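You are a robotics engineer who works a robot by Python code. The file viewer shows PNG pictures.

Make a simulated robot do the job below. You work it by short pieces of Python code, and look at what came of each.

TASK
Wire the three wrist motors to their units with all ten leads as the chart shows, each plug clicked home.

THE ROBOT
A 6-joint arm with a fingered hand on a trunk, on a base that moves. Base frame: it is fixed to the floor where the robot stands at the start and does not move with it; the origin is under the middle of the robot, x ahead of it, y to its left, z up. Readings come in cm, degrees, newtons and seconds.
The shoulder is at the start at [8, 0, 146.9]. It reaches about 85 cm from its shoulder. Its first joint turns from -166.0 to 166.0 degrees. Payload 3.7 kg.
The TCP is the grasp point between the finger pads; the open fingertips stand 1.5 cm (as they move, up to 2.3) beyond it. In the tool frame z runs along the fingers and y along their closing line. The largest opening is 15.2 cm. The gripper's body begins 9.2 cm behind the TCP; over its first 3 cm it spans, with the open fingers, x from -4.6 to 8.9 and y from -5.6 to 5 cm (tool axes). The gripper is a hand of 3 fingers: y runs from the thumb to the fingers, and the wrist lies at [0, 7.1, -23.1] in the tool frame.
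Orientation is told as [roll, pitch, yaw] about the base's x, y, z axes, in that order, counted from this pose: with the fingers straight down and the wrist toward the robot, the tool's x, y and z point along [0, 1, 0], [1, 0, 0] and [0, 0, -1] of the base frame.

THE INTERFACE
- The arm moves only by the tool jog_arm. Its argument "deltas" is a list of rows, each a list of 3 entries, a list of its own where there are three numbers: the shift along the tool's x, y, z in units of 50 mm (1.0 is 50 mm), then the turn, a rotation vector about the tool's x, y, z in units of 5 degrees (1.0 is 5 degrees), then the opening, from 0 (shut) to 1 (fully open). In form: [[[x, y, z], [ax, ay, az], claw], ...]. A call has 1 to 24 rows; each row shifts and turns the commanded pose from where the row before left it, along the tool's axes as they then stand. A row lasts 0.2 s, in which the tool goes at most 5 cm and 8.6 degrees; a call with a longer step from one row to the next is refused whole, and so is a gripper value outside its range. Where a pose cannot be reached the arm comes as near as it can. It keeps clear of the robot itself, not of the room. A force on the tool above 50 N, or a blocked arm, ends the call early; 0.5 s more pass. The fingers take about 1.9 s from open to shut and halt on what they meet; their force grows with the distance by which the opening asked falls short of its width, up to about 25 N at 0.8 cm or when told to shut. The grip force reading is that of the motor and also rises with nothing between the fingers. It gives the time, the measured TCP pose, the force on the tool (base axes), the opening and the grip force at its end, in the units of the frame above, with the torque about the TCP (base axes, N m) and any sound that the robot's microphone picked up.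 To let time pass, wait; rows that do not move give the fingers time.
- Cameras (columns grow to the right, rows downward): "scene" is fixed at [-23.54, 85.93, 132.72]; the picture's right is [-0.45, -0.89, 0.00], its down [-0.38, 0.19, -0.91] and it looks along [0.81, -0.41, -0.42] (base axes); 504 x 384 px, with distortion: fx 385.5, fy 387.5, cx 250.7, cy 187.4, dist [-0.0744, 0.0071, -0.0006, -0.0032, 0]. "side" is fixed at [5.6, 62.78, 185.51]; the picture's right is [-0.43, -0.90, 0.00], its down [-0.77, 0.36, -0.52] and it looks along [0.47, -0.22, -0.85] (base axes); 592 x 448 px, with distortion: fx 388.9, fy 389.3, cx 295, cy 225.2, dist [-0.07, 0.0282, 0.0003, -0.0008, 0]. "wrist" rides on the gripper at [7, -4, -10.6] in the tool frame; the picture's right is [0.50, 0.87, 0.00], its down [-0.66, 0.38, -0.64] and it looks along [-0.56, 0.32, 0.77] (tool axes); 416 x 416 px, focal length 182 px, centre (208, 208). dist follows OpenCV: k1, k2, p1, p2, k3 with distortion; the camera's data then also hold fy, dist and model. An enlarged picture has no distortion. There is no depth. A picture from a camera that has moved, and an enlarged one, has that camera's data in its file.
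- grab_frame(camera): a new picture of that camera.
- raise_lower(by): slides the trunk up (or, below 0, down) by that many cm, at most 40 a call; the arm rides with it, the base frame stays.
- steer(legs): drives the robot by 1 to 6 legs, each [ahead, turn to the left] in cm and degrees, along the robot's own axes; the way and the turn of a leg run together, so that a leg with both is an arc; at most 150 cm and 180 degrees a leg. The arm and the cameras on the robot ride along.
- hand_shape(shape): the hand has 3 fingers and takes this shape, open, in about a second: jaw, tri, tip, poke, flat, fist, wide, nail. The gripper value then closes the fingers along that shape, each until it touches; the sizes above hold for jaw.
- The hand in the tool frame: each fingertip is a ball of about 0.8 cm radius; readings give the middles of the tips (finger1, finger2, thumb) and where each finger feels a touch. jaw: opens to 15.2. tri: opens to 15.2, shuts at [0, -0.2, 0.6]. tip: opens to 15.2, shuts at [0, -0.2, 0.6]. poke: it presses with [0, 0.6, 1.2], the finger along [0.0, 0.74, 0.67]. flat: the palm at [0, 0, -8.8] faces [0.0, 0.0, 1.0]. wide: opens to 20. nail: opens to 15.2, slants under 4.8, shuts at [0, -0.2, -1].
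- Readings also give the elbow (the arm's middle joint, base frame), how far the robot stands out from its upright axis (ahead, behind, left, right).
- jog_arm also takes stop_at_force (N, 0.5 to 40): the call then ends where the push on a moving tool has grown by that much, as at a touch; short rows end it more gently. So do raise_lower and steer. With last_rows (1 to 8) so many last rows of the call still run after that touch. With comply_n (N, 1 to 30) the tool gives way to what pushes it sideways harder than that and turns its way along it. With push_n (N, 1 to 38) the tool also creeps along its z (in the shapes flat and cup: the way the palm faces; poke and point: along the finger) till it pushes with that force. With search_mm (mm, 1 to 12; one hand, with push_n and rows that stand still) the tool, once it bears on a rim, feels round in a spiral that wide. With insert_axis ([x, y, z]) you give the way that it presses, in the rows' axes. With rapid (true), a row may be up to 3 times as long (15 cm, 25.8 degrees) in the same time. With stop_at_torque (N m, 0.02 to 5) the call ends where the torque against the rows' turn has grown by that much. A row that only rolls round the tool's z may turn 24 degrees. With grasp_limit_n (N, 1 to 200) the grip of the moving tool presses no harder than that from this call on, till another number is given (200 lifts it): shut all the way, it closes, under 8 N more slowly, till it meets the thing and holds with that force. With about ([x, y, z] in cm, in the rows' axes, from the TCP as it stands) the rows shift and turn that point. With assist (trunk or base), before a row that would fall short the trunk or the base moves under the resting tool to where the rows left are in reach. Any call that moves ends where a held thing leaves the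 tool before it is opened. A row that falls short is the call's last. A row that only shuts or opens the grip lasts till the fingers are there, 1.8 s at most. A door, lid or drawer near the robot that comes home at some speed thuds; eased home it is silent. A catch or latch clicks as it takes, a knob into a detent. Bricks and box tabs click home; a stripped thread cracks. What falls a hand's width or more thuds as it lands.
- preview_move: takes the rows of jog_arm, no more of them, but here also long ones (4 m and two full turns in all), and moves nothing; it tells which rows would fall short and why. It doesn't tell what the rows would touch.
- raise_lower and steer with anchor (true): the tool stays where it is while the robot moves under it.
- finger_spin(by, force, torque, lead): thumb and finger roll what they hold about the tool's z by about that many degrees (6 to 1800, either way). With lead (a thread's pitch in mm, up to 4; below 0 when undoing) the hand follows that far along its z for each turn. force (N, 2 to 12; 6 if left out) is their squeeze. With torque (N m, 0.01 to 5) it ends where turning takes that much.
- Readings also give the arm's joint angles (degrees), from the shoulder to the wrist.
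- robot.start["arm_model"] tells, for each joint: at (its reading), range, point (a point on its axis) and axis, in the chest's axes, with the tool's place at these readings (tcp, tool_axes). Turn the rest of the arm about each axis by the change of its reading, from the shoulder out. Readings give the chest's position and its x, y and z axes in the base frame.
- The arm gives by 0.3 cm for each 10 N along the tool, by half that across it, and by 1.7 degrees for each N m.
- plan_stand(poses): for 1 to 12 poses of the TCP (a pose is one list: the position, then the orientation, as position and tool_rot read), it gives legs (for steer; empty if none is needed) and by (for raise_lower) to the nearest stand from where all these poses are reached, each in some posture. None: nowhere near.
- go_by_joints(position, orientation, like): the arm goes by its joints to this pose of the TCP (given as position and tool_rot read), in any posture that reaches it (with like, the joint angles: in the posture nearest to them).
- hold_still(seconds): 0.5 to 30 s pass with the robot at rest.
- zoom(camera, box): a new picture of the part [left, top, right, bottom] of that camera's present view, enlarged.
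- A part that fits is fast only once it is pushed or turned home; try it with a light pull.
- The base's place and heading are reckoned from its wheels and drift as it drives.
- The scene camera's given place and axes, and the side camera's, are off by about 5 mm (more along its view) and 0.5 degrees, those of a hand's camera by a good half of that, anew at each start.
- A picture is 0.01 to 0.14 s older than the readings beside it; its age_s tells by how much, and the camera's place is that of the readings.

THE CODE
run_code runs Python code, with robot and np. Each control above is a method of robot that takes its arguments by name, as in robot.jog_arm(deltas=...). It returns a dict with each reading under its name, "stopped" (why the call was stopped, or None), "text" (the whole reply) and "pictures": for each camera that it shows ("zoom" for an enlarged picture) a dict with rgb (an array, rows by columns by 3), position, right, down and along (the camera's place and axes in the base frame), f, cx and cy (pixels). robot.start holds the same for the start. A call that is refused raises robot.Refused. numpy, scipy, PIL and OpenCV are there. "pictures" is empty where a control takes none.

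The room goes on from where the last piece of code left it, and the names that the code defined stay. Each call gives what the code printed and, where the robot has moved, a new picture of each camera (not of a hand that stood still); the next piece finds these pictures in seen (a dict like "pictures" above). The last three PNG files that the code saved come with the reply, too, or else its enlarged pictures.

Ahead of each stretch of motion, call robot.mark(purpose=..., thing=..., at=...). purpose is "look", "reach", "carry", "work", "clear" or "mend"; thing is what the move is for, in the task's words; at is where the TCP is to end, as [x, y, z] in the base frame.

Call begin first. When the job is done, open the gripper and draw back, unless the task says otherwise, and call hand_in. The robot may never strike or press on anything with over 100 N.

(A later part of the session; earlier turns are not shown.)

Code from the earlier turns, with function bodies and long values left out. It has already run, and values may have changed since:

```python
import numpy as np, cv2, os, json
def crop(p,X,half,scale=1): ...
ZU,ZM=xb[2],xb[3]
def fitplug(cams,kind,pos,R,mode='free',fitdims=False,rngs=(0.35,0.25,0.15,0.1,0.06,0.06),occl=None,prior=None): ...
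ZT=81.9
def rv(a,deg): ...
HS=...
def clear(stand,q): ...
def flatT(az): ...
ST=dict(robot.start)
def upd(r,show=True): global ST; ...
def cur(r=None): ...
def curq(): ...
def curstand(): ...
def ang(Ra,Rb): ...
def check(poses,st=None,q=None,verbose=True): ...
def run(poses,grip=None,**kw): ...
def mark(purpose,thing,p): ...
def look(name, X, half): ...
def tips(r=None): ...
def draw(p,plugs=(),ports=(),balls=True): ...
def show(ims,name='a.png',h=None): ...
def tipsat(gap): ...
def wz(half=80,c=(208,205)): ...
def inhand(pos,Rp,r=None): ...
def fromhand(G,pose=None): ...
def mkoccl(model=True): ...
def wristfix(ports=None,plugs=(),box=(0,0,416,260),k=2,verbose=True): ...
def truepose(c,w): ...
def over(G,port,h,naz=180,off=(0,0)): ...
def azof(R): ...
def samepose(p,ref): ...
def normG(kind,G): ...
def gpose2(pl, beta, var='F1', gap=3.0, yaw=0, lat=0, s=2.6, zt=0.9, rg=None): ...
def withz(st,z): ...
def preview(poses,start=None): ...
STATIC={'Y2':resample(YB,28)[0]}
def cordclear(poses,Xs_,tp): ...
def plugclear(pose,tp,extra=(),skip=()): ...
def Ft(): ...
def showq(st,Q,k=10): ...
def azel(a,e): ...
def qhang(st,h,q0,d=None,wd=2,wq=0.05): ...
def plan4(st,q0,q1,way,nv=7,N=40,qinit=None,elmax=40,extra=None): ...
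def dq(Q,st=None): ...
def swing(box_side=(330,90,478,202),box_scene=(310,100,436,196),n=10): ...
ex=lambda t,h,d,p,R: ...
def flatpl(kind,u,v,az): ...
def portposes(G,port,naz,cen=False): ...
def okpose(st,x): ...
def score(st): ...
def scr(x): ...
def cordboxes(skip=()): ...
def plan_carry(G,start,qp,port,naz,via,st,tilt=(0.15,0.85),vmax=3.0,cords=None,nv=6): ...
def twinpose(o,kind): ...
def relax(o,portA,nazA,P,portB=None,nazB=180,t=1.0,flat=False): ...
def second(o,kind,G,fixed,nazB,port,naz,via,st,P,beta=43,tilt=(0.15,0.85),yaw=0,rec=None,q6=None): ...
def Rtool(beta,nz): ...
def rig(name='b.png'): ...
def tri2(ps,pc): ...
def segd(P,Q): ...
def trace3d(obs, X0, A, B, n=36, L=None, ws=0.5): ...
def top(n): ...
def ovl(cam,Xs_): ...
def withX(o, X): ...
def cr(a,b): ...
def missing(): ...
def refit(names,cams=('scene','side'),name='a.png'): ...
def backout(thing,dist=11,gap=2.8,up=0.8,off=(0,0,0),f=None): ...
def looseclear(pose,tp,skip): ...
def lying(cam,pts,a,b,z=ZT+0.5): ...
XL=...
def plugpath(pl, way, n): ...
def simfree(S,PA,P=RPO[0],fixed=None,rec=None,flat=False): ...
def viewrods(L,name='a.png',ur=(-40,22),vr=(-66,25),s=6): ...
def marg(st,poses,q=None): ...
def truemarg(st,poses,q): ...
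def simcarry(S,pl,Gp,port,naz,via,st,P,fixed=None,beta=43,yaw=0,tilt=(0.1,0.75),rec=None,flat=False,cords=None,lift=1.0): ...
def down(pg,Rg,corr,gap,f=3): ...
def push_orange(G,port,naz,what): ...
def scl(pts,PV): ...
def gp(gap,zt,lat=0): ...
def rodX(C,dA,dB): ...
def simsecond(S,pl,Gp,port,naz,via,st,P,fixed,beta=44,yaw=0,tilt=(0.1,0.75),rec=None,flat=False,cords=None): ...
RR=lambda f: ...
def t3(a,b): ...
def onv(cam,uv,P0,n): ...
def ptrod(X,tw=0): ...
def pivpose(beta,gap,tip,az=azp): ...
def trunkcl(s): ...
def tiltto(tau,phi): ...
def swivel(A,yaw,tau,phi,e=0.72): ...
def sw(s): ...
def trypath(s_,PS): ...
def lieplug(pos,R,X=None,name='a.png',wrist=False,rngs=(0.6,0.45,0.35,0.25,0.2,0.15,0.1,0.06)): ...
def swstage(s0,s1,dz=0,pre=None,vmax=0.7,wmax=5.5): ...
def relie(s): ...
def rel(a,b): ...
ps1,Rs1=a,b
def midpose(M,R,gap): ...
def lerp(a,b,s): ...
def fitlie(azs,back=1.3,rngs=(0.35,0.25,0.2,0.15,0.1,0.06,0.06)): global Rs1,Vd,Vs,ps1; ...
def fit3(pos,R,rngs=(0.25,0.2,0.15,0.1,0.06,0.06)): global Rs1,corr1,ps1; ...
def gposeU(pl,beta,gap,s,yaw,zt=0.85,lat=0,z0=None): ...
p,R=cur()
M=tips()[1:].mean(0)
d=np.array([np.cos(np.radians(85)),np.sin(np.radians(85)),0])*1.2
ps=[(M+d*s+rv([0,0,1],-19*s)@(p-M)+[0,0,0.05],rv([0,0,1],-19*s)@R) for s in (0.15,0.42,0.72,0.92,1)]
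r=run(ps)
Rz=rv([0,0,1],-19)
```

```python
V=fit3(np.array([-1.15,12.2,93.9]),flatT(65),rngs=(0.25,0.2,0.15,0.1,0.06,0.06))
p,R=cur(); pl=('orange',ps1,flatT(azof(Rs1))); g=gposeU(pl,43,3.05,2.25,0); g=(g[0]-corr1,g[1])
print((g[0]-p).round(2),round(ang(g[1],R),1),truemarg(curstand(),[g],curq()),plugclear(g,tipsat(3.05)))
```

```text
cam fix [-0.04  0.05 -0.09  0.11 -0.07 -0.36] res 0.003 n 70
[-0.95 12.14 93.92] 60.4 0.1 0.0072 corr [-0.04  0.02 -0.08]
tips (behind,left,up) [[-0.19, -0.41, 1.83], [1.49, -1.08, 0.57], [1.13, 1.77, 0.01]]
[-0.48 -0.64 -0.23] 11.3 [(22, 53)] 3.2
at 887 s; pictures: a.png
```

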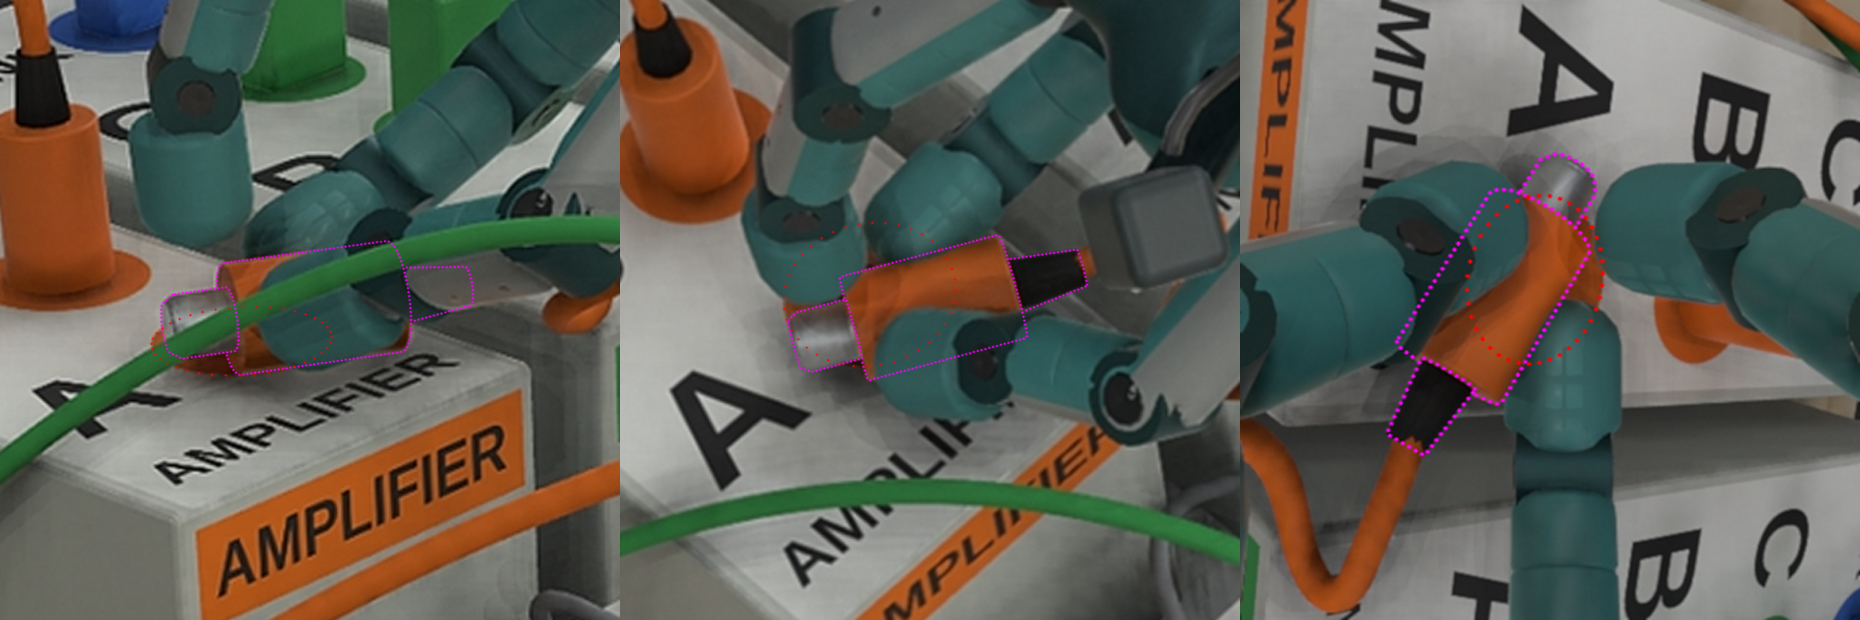

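```python
r=upd(robot.hold_still(seconds=0.5)); p,R=cur(); F=np.array(Ft())
pl=('orange',ps1,flatT(azof(Rs1))); g=gposeU(pl,43,3.05,2.25,0); g=(g[0]-corr1+[0,0,0.12],g[1])
comp=R@((R.T@F)*[0.015,0.015,0.03]); print(comp.round(2),(g[0]-p).round(2))
hold=(p+[0,0,comp[2]*0.4],R)
ps=[hold,hold]+[(lerp((p,R),g,s)[0]+comp*(0.4+0.6*s),lerp((p,R),g,s)[1]) for s in (0.3,0.7,1,1)]
mark('mend','regrip the orange TWIST plug on the amplifier',g[0])
r=run(ps,grip=3.05/15.2); print(r['fingertips'],(cur()[0]-g[0]).round(2))
V=fit3(ps1,Rs1,rngs=(0.5,0.35,0.25,0.2,0.15,0.1,0.06,0.06))
```

```text
t=891.0 tcp [-1.36 11.2  95.43] F [ 0.  -0.4  7.6] gap 1.3 ff 0.0 q [ -2  38  59  39 -87  31] zc 139.49 | mean force: [-0.06, -0.24, 8.29] ; touch: [-, [-1.29, 0.33, 0.83], [-0.29, -1.14, 0.79]]
[-0.04 -0.05  0.17] [-0.55 -0.84 -0.26]
t=893.9 tcp [-2.25 10.19 95.15] F [-0.   1.4  2.9] gap 2.55 ff 0.7 q [  1  39  55  41 -93  18] zc 139.38 | touch: [-, [-1.47, 0.19, 0.63], [-0.28, -1.43, 0.62]] ; joints allow a turn about the tool's z of: [130.0, -190.0]
   left [0.3  0.12 0.2 ] 0.09
[[1.49, 0.89, 0.63], [-1.47, 0.88, 0.52], [0.05, -2.17, 0.63]] [-0.34 -0.17 -0.02]
cam fix [-0.09  0.05 -0.18 -0.06 -0.07 -0.46] res 0.005 n 120
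[-0.8  11.65 93.43] 41.3 -14.5 0.0177 corr [-0.07 -0.02 -0.17]
tips (behind,left,up) [[1.14, 0.41, 2.17], [1.9, -1.58, 0.11], [2.98, 1.61, -0.41]]
at 894 s; pictures: scene, wrist, side, a.png
```

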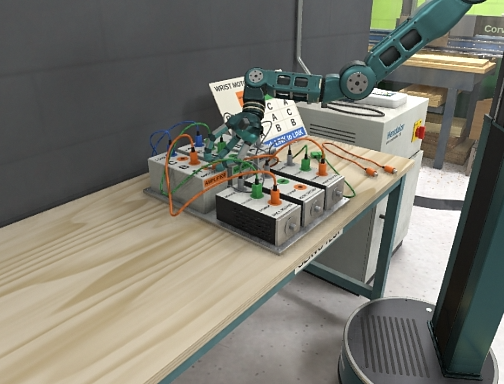

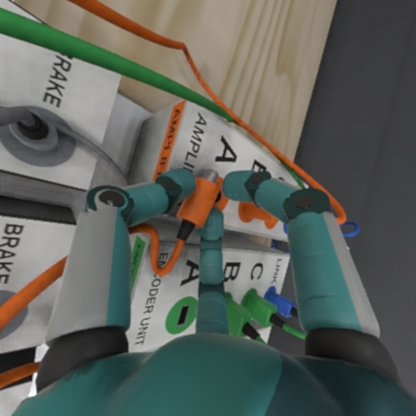

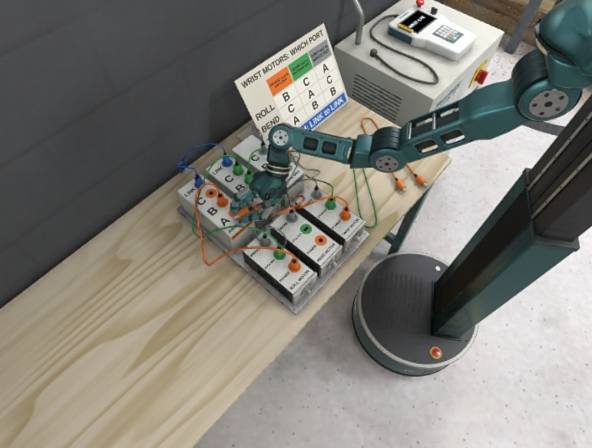

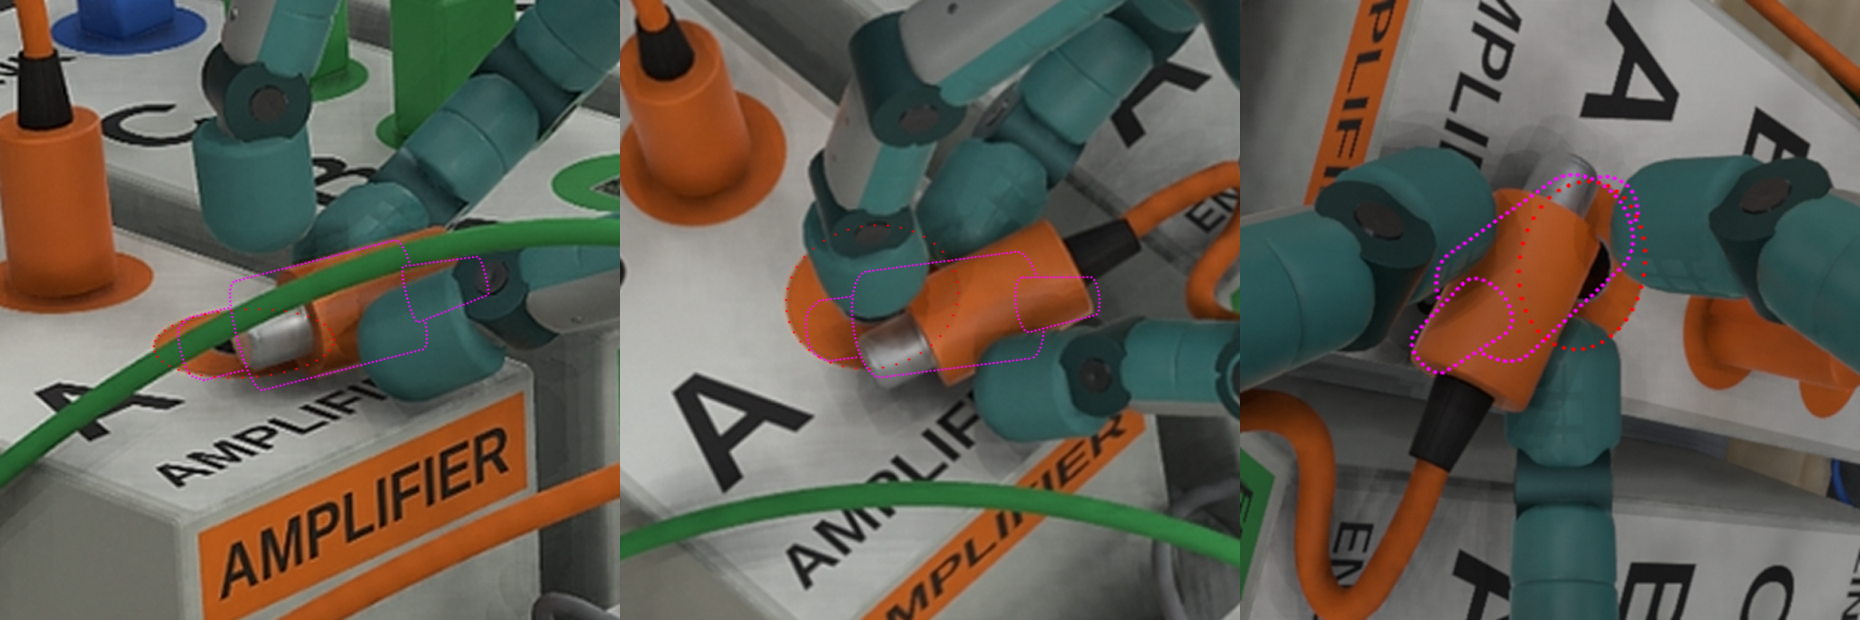

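```python
r=upd(robot.hold_still(seconds=0.5)); print(r['fingertips'])
V=fit3(np.array([-1.9,11.0,93.92]),flatT(69),rngs=(0.4,0.3,0.25,0.2,0.15,0.1,0.06,0.06))
```

```text
t=894.6 tcp [-2.18 10.16 94.9 ] F [0.7 0.7 3.1] gap 2.62 ff 0.6 q [  1  39  55  41 -93  18] zc 139.38 | mean force: [-0.81, 0.67, 2.47] ; touch: [-, [-1.42, 0.23, 0.37], [-0.38, -2.07, 1.32]]
[[1.64, 0.85, 0.53], [-1.63, 0.98, 0.39], [0.05, -2.17, 0.63]]
cam fix [-0.09  0.06 -0.18 -0.08 -0.06 -0.46] res 0.004 n 120
[-2.1  11.36 93.85] 75.0 -4.2 0.0073 corr [-0.07 -0.02 -0.17]
tips (behind,left,up) [[-0.26, -0.51, 1.88], [1.97, -1.68, -0.21], [0.96, 1.75, -0.38]]
at 895 s; pictures: scene, wrist, side, a.png
```

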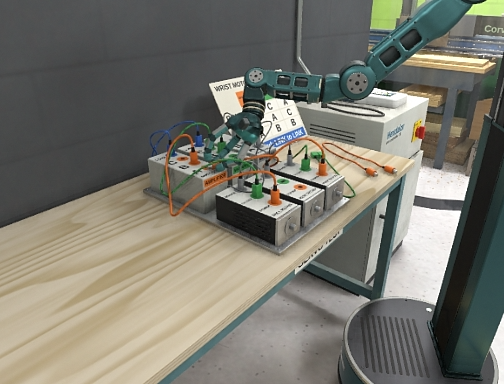

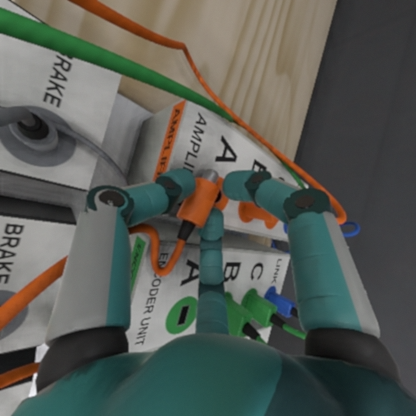

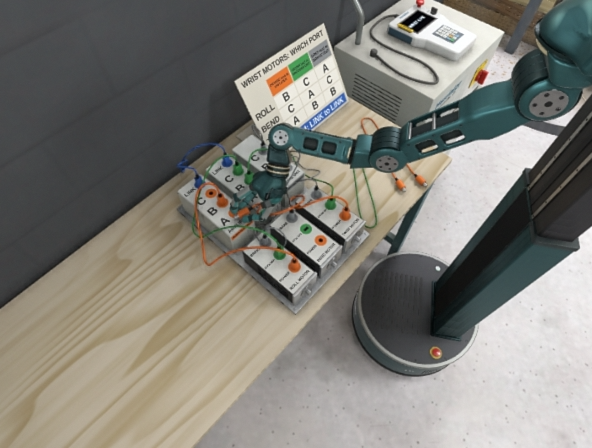

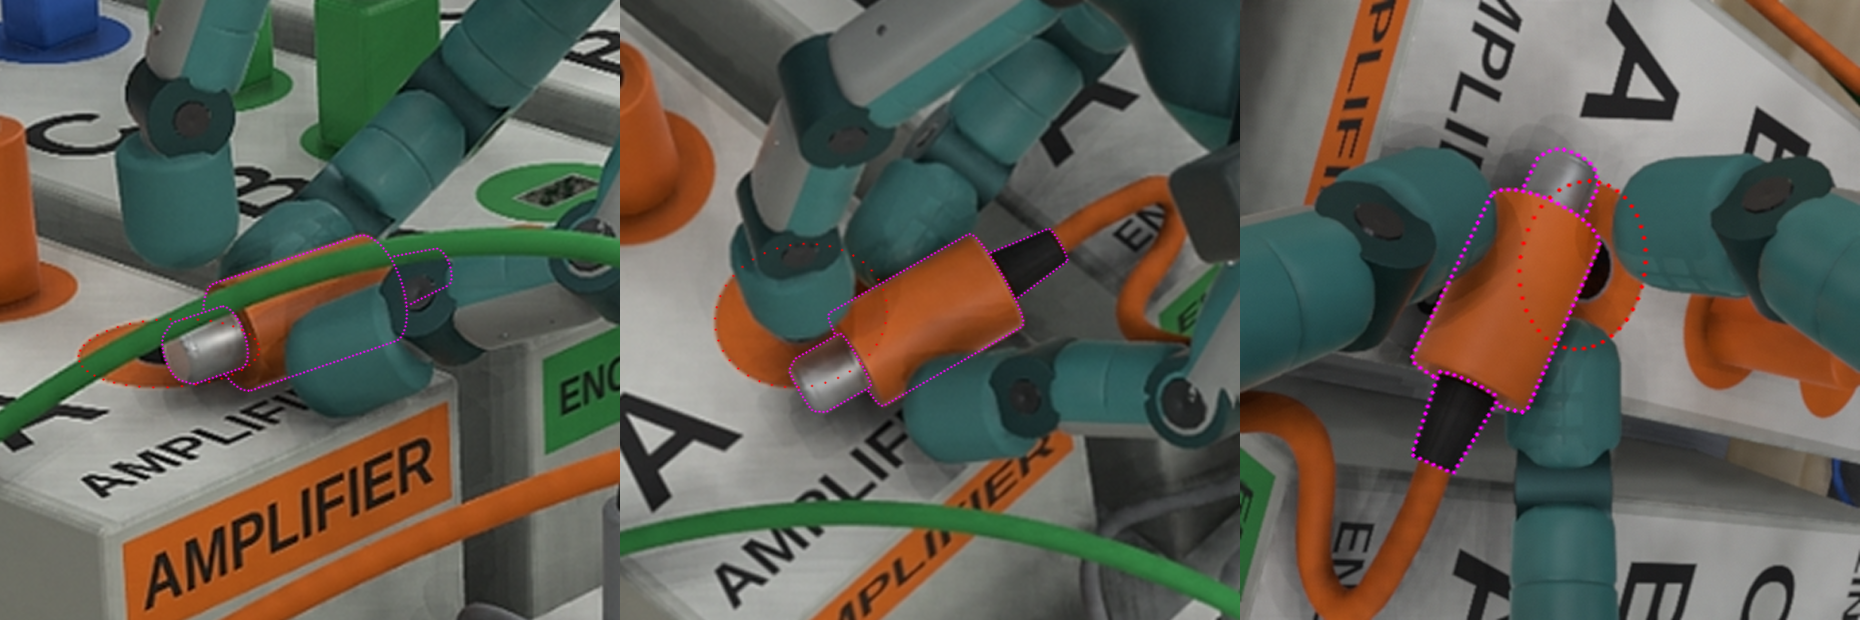

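```python
p,R=cur()
r=run([(p+[0,0,0.33],R)]*3,grip=3.4/15.2); print(r['fingertips'])
V=fit3(ps1,Rs1,rngs=(0.4,0.3,0.25,0.2,0.15,0.1,0.06,0.06))
```

```text
t=895.5 tcp [-2.07 10.24 95.25] F [-0.1 -0.3 -0.1] gap 3.44 ff 0.1 q [  1  39  55  41 -93  18] zc 139.38 | mean force: [-0.39, -0.41, 0.01] ; touch: [-, -, [0.12, -1.93, 0.89]] ; joints allow a turn about the tool's z of: [130.0, -190.0]
   left [-0.12 -0.08 -0.02] 0.22
[[2.12, 1.17, 0.58], [-2.26, 1.3, 0.56], [0.0, -2.56, 0.59]]
cam fix [-0.18  0.03 -0.08 -0.45 -0.08 -0.47] res 0.007 n 162
[-1.78 11.13 93.45] 64.9 -18.2 0.016 corr [-0.16 -0.12 -0.07]
tips (behind,left,up) [[0.03, -0.15, 3.24], [1.8, -2.22, -0.19], [1.43, 2.23, -0.04]]
at 896 s; pictures: scene, wrist, side, a.png
```

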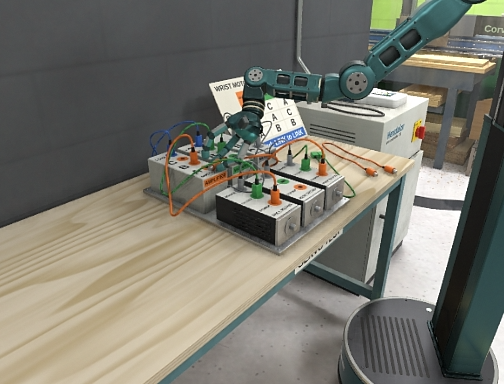

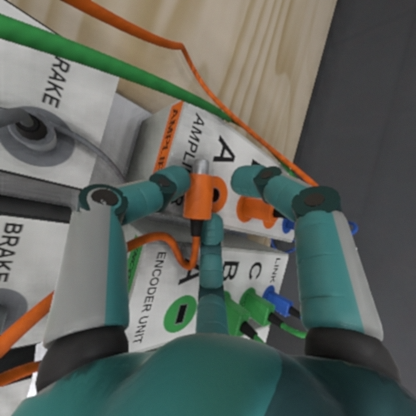

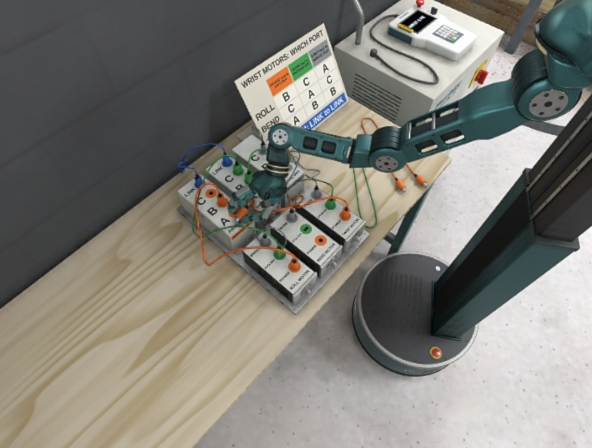

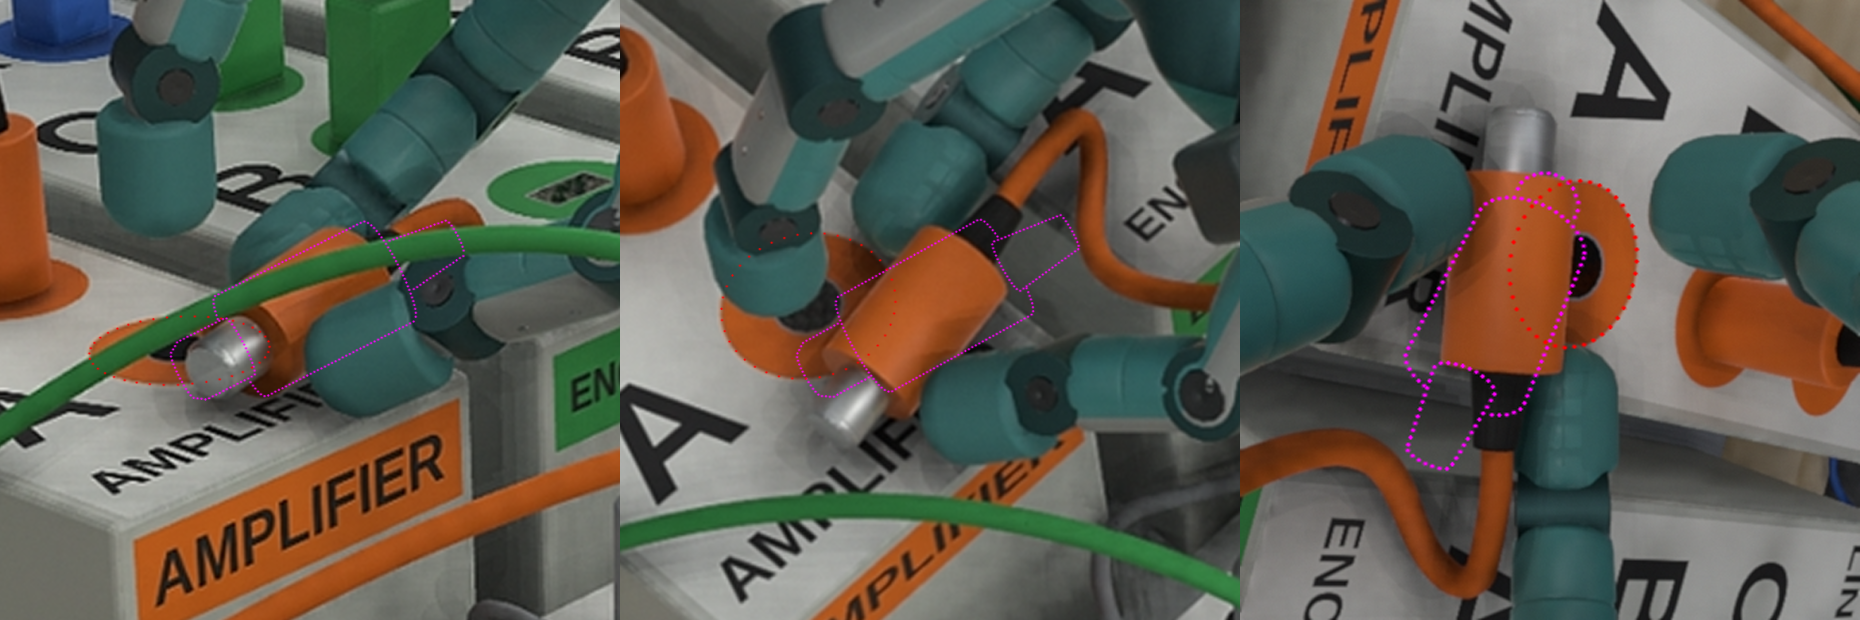

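```python
V=fit3(np.array([-2.3,11.6,93.85]),flatT(96),rngs=(0.4,0.3,0.25,0.2,0.15,0.1,0.06,0.06))
p,R=cur(); st=curstand()
for z in (139.4,136,133):
    print(z,[(az,truemarg(withz(st,z),[gposeU(('orange',ps1,flatT(az)),be,3.05,2.25,0)],curq())) for az in (75,80,85,90) for be in (43,)],[(az,truemarg(withz(st,z),[gposeU(('orange',ps1,flatT(az)),38,3.05,2.25,0)],curq())) for az in (80,85,90)])
```

```text
cam fix [-0.18  0.02 -0.08 -0.4  -0.09 -0.46] res 0.007 n 163
[-2.73 11.88 93.9 ] 99.6 -5.3 0.0066 corr [-0.16 -0.12 -0.07]
tips (behind,left,up) [[0.42, -1.5, 2.61], [3.6, -1.64, -0.4], [0.76, 1.8, -0.12]]
139.4 [(75, [(17, 40)]), (80, [(19, 26)]), (85, [None]), (90, [None])] [(80, [(19, 31)]), (85, [None]), (90, [None])]
136 [(75, [(10, 50)]), (80, [(10, 41)]), (85, [(13, 27)]), (90, [None])] [(80, [(12, 44)]), (85, [(13, 31)]), (90, [None])]
133 [(75, [(5, 56)]), (80, [(5, 49)]), (85, [(5, 39)]), (90, [(11, 18)])] [(80, [(6, 52)]), (85, [(7, 42)]), (90, [(10, 25)])]
at 896 s; pictures: a.png
```

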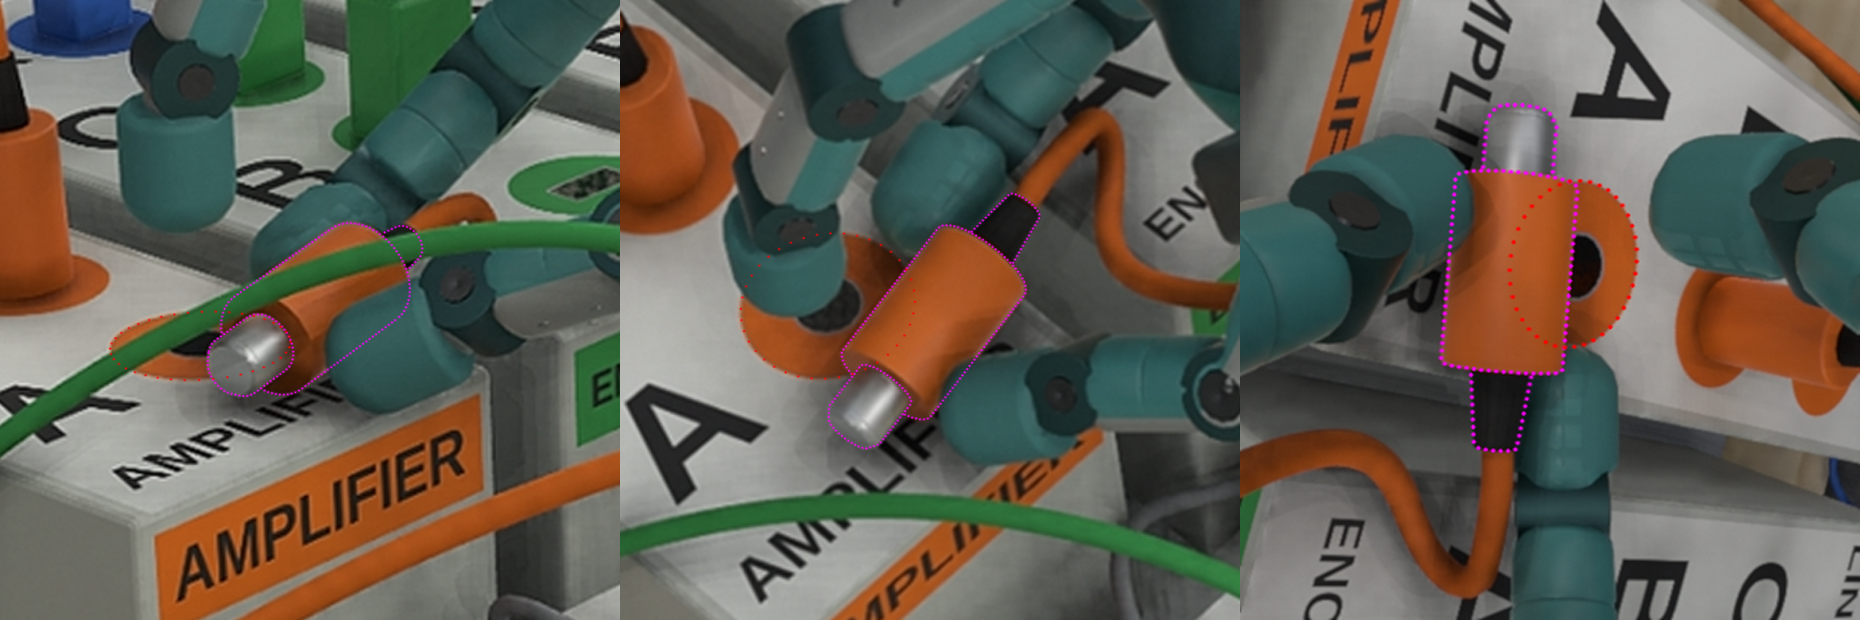

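```python
p,R=cur(); M=tips()[1:].mean(0)
def yw(a,dz): Rz=rv([0,0,1],a); return M+Rz@(p-M)+[0,0,dz],Rz@R
r=run([yw(3,-0.1),yw(7,-0.25),yw(10,-0.42),yw(10,-0.48),yw(10,-0.48),yw(10,-0.48)],grip=np.array([3.0,2.6,2.2,1.3,1.3,1.3])/15.2,grasp_limit_n=16); print(r['fingertips'])
V=fit3(M+corr1+flatT(90)[:,2]*2.1,flatT(90),rngs=(0.5,0.4,0.3,0.25,0.2,0.15,0.1,0.06,0.06))
```

```text
t=897.4 tcp [-2.11 10.28 94.81] F [-0.2 -0.3  5.2] gap 2.77 ff 15.9 q [  2  46  41  40 -95   4] zc 139.39 | mean force: [-0.71, 0.22, 4.04] ; touch: [[0.97, -0.06, 1.1], [-1.22, 0.42, 0.09], [-0.07, -1.6, 0.6]] ; joints allow a turn about the tool's z of: [150.0, -180.0]
   left [-0.03 -0.01 -0.04] 0.43
[[1.01, 0.66, 0.23], [-1.46, 0.96, 0.41], [0.05, -2.06, 0.45]]
cam fix [-0.18  0.16 -0.21 -0.36 -0.07 -0.52] res 0.004 n 148
[-2.15 11.63 93.72] 95.7 4.0 0.0157 corr [-0.15  0.02 -0.22]
tips (behind,left,up) [[0.34, -0.25, 1.63], [2.19, -1.07, 0.17], [0.86, 2.03, -0.09]]
at 897 s; pictures: scene, wrist, side, a.png
```

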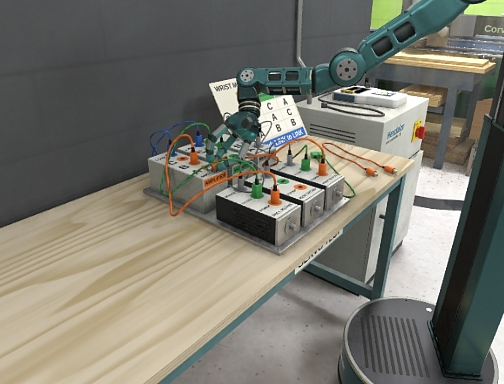

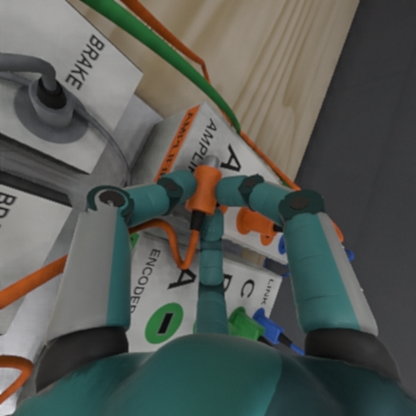

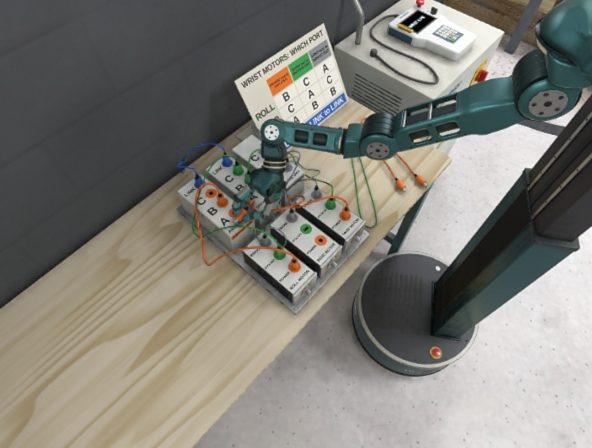

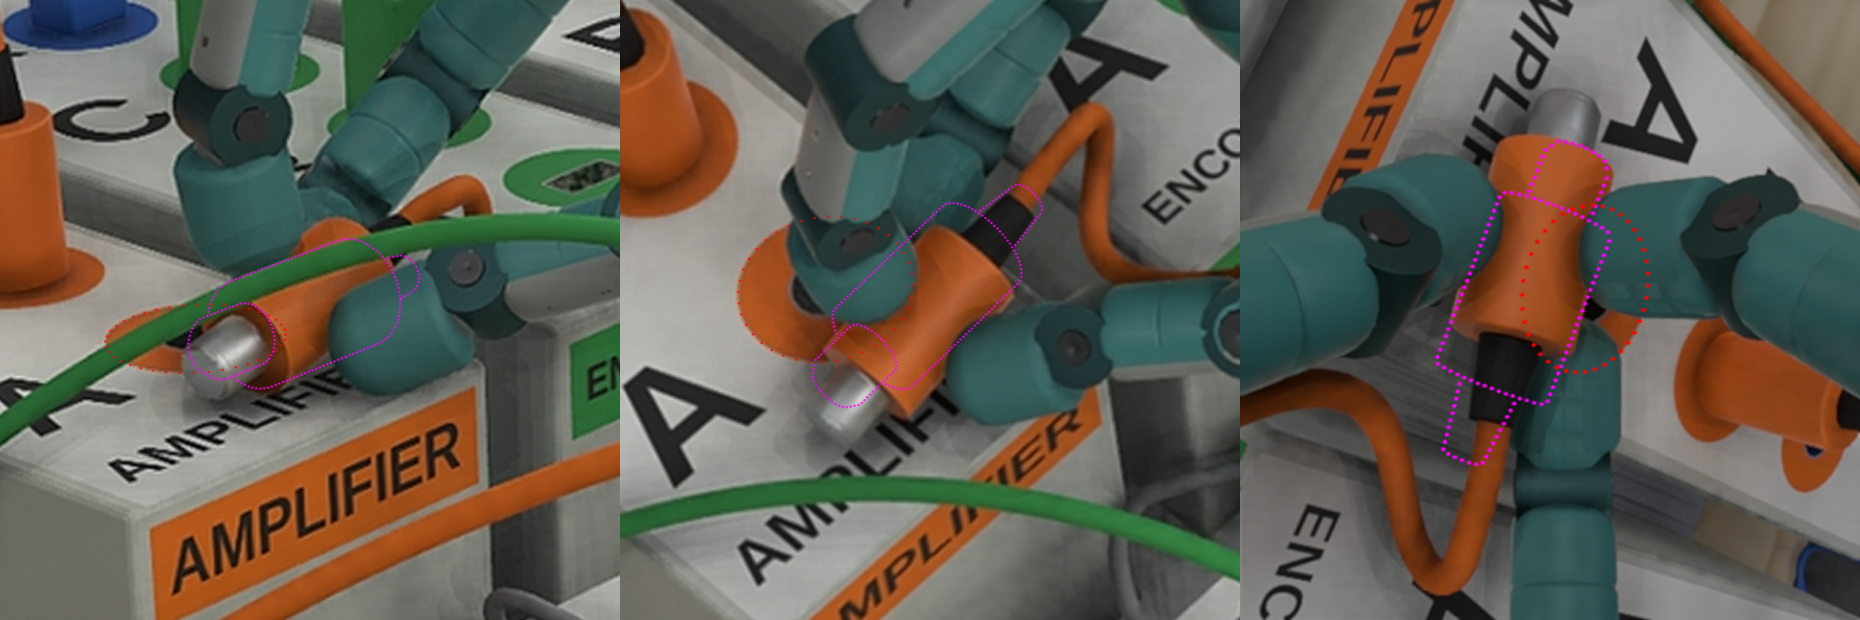

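```python
V=fit3(np.array([-2.6,12.35,93.9]),rv([1,0,0],-3)@flatT(98),rngs=(0.35,0.25,0.2,0.15,0.1,0.06,0.06))
G=normG('orange',inhand(ps1-corr1,Rs1)); print(G, 'beta',np.degrees(np.arccos(G[1][2,2])))
ms,mc=rig()
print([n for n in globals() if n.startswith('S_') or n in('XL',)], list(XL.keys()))
```

```text
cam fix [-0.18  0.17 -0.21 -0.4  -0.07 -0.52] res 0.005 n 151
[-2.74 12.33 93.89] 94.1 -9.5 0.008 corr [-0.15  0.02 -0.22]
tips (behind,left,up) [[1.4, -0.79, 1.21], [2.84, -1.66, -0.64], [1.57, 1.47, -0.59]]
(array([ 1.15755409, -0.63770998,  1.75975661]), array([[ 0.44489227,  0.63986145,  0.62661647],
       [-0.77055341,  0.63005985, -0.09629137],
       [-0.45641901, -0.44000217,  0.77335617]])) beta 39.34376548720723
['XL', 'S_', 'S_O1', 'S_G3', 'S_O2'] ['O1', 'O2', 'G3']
at 897 s; pictures: a.png, b.png, c.png
```

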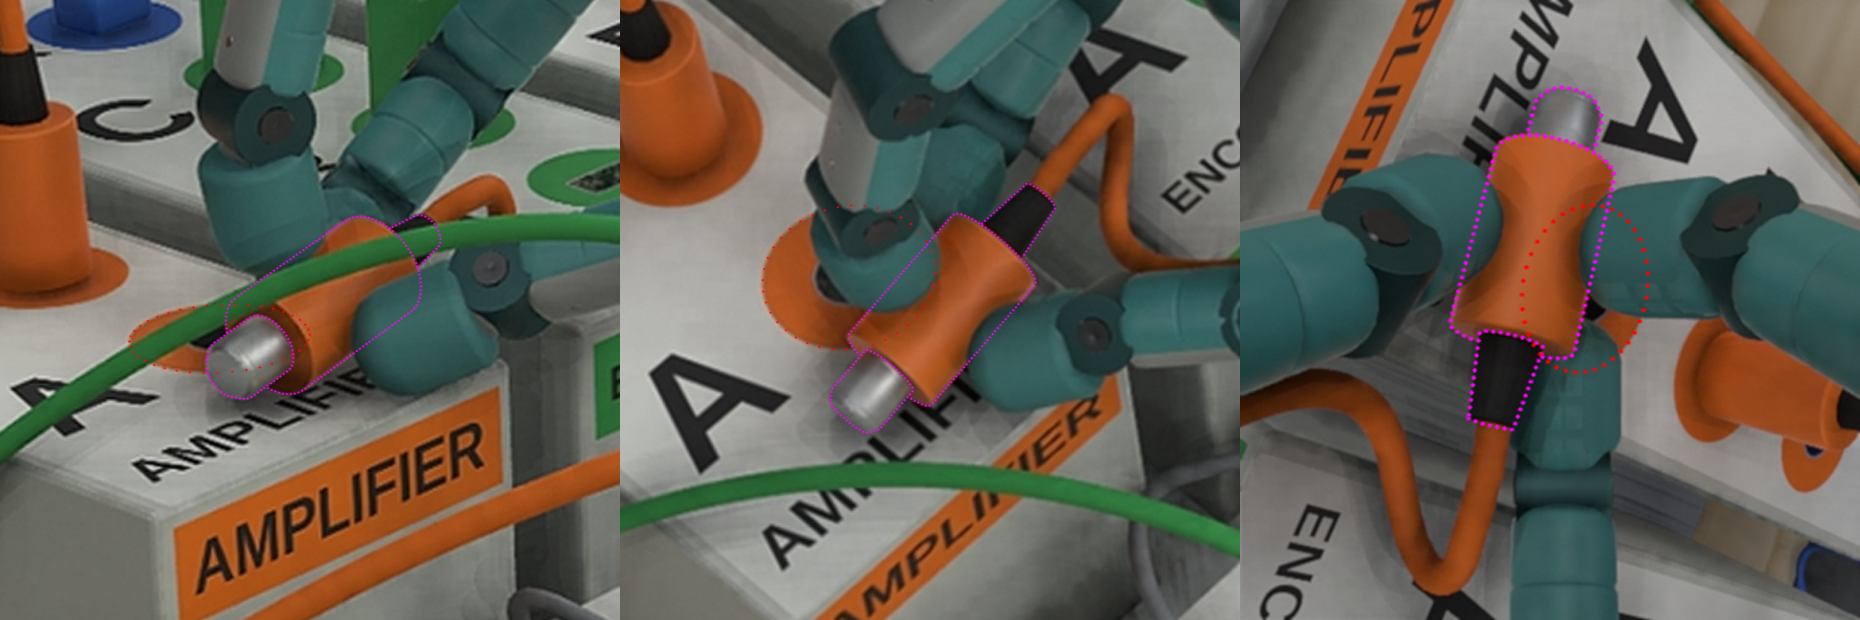

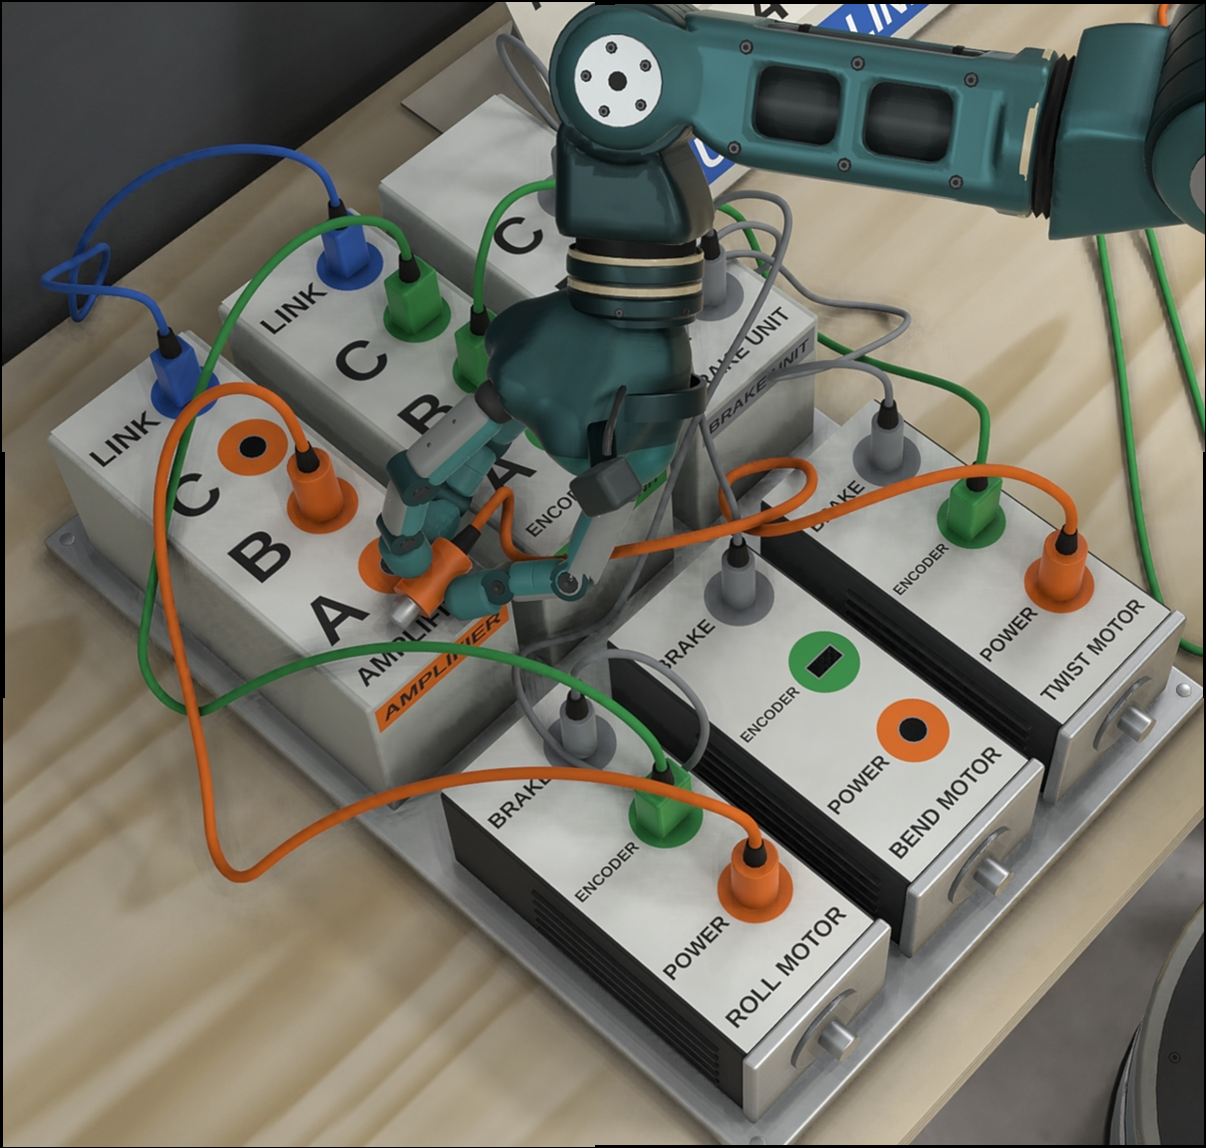

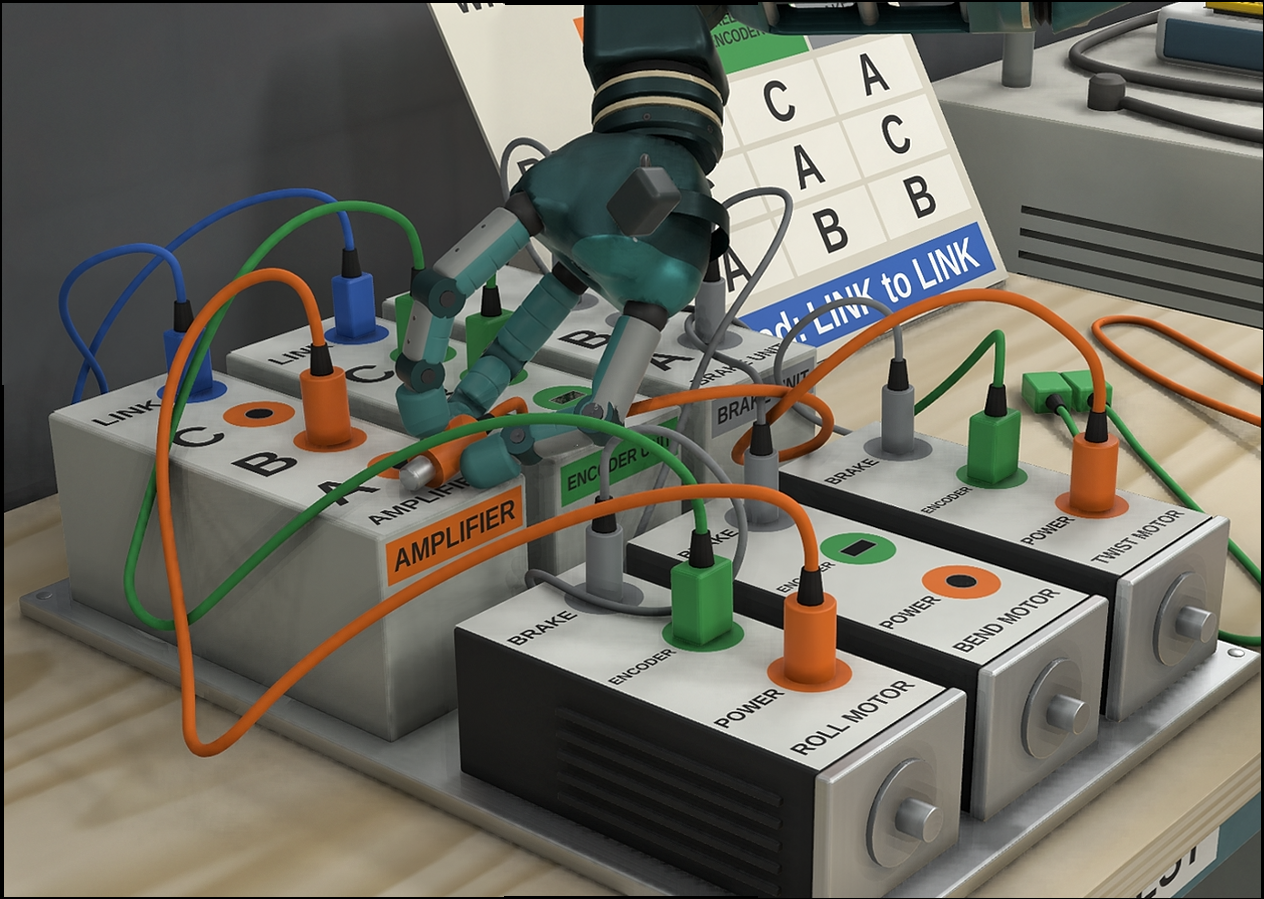

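```python
print(HS)
st=curstand(); tpo=np.array(ST['fingertips'])
for z in (139.4,144):
  for nz in (190,205,220,235,250,265,280):
    x=over(G,'ampA',-0.1,nz); o=okpose(withz(st,z),x)
    zt=-x[1][:,2]
    print(z,nz,'back az',int(np.degrees(np.arctan2(zt[1],zt[0]))%360),None if o is None else (round(o[0]),o[1].round().astype(int).tolist(),np.round(clear(withz(st,z),o[1]),1)),plugclear(x,tpo),[cordclear([x],[STATIC[k_]],tpo)[0] for k_ in('G1','O3','Y2','Y1','G2')],(x[0]+x[1]@[7,-4,-10.6]).round(1))
```

```text
[[  0.     0.   -11.5    4.9 ]
 [  0.     0.5  -14.     4.6 ]
 [  7.    -4.   -10.6    1.9 ]
 [  5.5   -3.2  -12.     1.5 ]
 [  0.     2.6  -17.7    3.8 ]
 [  0.     4.8  -20.4    4.3 ]
 [  0.     7.07 -23.05   4.8 ]]
139.4 190 back az 236 (46, [-14, 33, 66, -37, -66, -72], array([ 3.6, 10. ])) 1.8 [3.5, 3.8, 3.7, 0.8, 5.0] [-5.1 -0.9 98.4]
139.4 205 back az 251 (48, [-9, 32, 68, -24, -56, -92], array([3.2, 9.5])) 1.4 [3.3, 3.0, 3.7, 2.2, 4.8] [-1.8 -1.8 98.4]
139.4 220 back az 266 (44, [-5, 34, 64, -6, -50, -116], array([0.5, 9.9])) 0.9 [3.3, 2.3, 3.9, 4.5, 2.1] [ 1.6 -1.8 98.4]
139.4 235 back az 281 (30, [-1, 39, 55, 13, -46, -142], array([-2.1,  9.9])) -1.0 [3.4, 1.2, 4.2, 6.1, -1.1] [ 4.8 -1.  98.4]
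139.4 250 back az 296 (1, [2, 49, 34, 34, -44, -171], array([-0.8,  9.2])) -0.5 [0.6, -0.0, 4.8, 7.2, 0.8] [ 7.8  0.7 98.4]
139.4 265 back az 311 None -1.0 [0.6, -0.5, 5.5, 8.6, 2.7] [10.2  3.  98.4]
139.4 280 back az 326 None -0.0 [-0.5, -0.6, 6.0, 10.1, 3.0] [11.9  5.9 98.4]
144 190 back az 236 (34, [-14, 34, 54, -41, -57, -65], array([ 3.6, 11.5])) 1.8 [3.5, 3.8, 3.7, 0.8, 5.0] [-5.1 -0.9 98.4]
144 205 back az 251 (37, [-9, 33, 57, -27, -47, -87], array([ 3.2, 11.3])) 1.4 [3.3, 3.0, 3.7, 2.2, 4.8] [-1.8 -1.8 98.4]
144 220 back az 266 (33, [-5, 35, 53, -8, -39, -114], array([ 0.5, 11.5])) 0.9 [3.3, 2.3, 3.9, 4.5, 2.1] [ 1.6 -1.8 98.4]
144 235 back az 281 (20, [-1, 42, 40, 17, -34, -147], array([-2.1,  9.9])) -1.0 [3.4, 1.2, 4.2, 6.1, -1.1] [ 4.8 -1.  98.4]
144 250 back az 296 None -0.5 [0.6, -0.0, 4.8, 7.2, 0.8] [ 7.8  0.7 98.4]
144 265 back az 311 None -1.0 [0.6, -0.5, 5.5, 8.6, 2.7] [10.2  3.  98.4]
144 280 back az 326 None -0.0 [-0.5, -0.6, 6.0, 10.1, 3.0] [11.9  5.9 98.4]
at 897 s; pictures: none, as the robot has not moved
```

```python
naz=194; G=normG('orange',inhand(ps1-corr1*[0,0,0]-corr1,Rs1))
Dn,full,c=plan_carry(G,cur(),curq(),'ampA',naz,[np.array([-2.6,12.2,96.8]),np.array([-1.6,11.6,98.3]),np.array([-0.3,11.1,97.6])],st,tilt=(0.2,0.8),vmax=1.5)
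for x in full: a,b=fromhand(G,x); print(x[0].round(1),a.round(1),b[:,2].round(2),plugclear(x,tpo),cordclear([x],[STATIC[k_] for k_ in('G1','O3','Y2','Y1','G2')],tpo))
print(preview(full))
```

```text
rows 24 margins [151.  78.  40. 125.  18.  91.] hand 2.5 arm 9.0 maxdq 5 end [-13.  33.  72. -32. -68. -81.]
[-2.1 10.3 94.9] [-2.6 12.3 94.2] [-0.09  0.98 -0.17] 3.6 [2.7]
[-2.1 10.3 95.2] [-2.7 12.3 94.5] [-0.12  0.97 -0.19] 3.6 [2.9]
[-2.1 10.4 95.7] [-2.6 12.3 94.9] [-0.16  0.96 -0.22] 3.3 [3.0]
[-2.  10.4 96.2] [-2.6 12.3 95.2] [-0.19  0.95 -0.24] 3.1 [3.2]
[-2.1 10.5 96.6] [-2.7 12.3 95.6] [-0.22  0.94 -0.28] 3.1 [3.3]
[-2.1 10.5 97.1] [-2.8 12.3 96. ] [-0.25  0.92 -0.31] 3.2 [3.4]
[-2.2 10.5 97.6] [-2.9 12.3 96.4] [-0.27  0.9  -0.35] 3.5 [3.6]
[-2.3 10.5 98.1] [-2.9 12.2 96.8] [-0.29  0.87 -0.4 ] 3.8 [3.6]
[-2.3 10.5 98.6] [-2.9 12.1 97.2] [-0.3   0.84 -0.45] 4.1 [3.8]
[-2.2 10.5 99.1] [-2.7 12.  97.6] [-0.31  0.8  -0.51] 4.3 [4.0]
[-1.9 10.4 99.6] [-2.5 11.8 97.9] [-0.32  0.76 -0.57] 4.4 [4.4]
[-1.6 10.4 99.9] [-2.1 11.7 98.2] [-0.32  0.71 -0.63] 4.5 [4.4]
[ -1.3  10.4 100.1] [-1.7 11.6 98.3] [-0.32  0.65 -0.69] 4.5 [4.2]
[ -1.   10.5 100.2] [-1.4 11.5 98.3] [-0.31  0.59 -0.75] 4.4 [3.8]
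[ -0.7  10.5 100.2] [-1.  11.4 98.2] [-0.3   0.52 -0.8 ] 4.0 [3.5]
[ -0.5  10.6 100. ] [-0.8 11.3 97.9] [-0.28  0.45 -0.85] 3.7 [3.2]
[-0.4 10.6 99.7] [-0.6 11.2 97.6] [-0.26  0.37 -0.89] 3.4 [3.1]
[-0.3 10.7 99.4] [-0.4 11.1 97.2] [-0.24  0.29 -0.93] 3.0 [3.1]
[-0.2 10.8 99. ] [-0.3 11.  96.8] [-0.21  0.22 -0.95] 2.7 [3.0]
[-0.2 10.9 98.6] [-0.2 11.  96.4] [-0.17  0.15 -0.97] 2.4 [3.0]
[-0.3 11.  98.2] [-0.1 11.  96. ] [-0.12  0.08 -0.99] 2.2 [2.9]
[-0.4 11.1 97.9] [-0.1 11.  95.7] [-0.06  0.04 -1.  ] 2.0 [2.8]
[-0.4 11.1 97.7] [-0.  11.  95.5] [-0.02  0.01 -1.  ] 1.9 [2.8]
[-0.5 11.1 97.6] [ 0.  11.  95.5] [ 0. -0. -1.] 1.9 [2.7]
   preview: every row is in reach
True
at 897 s; pictures: scene, wrist, side
```

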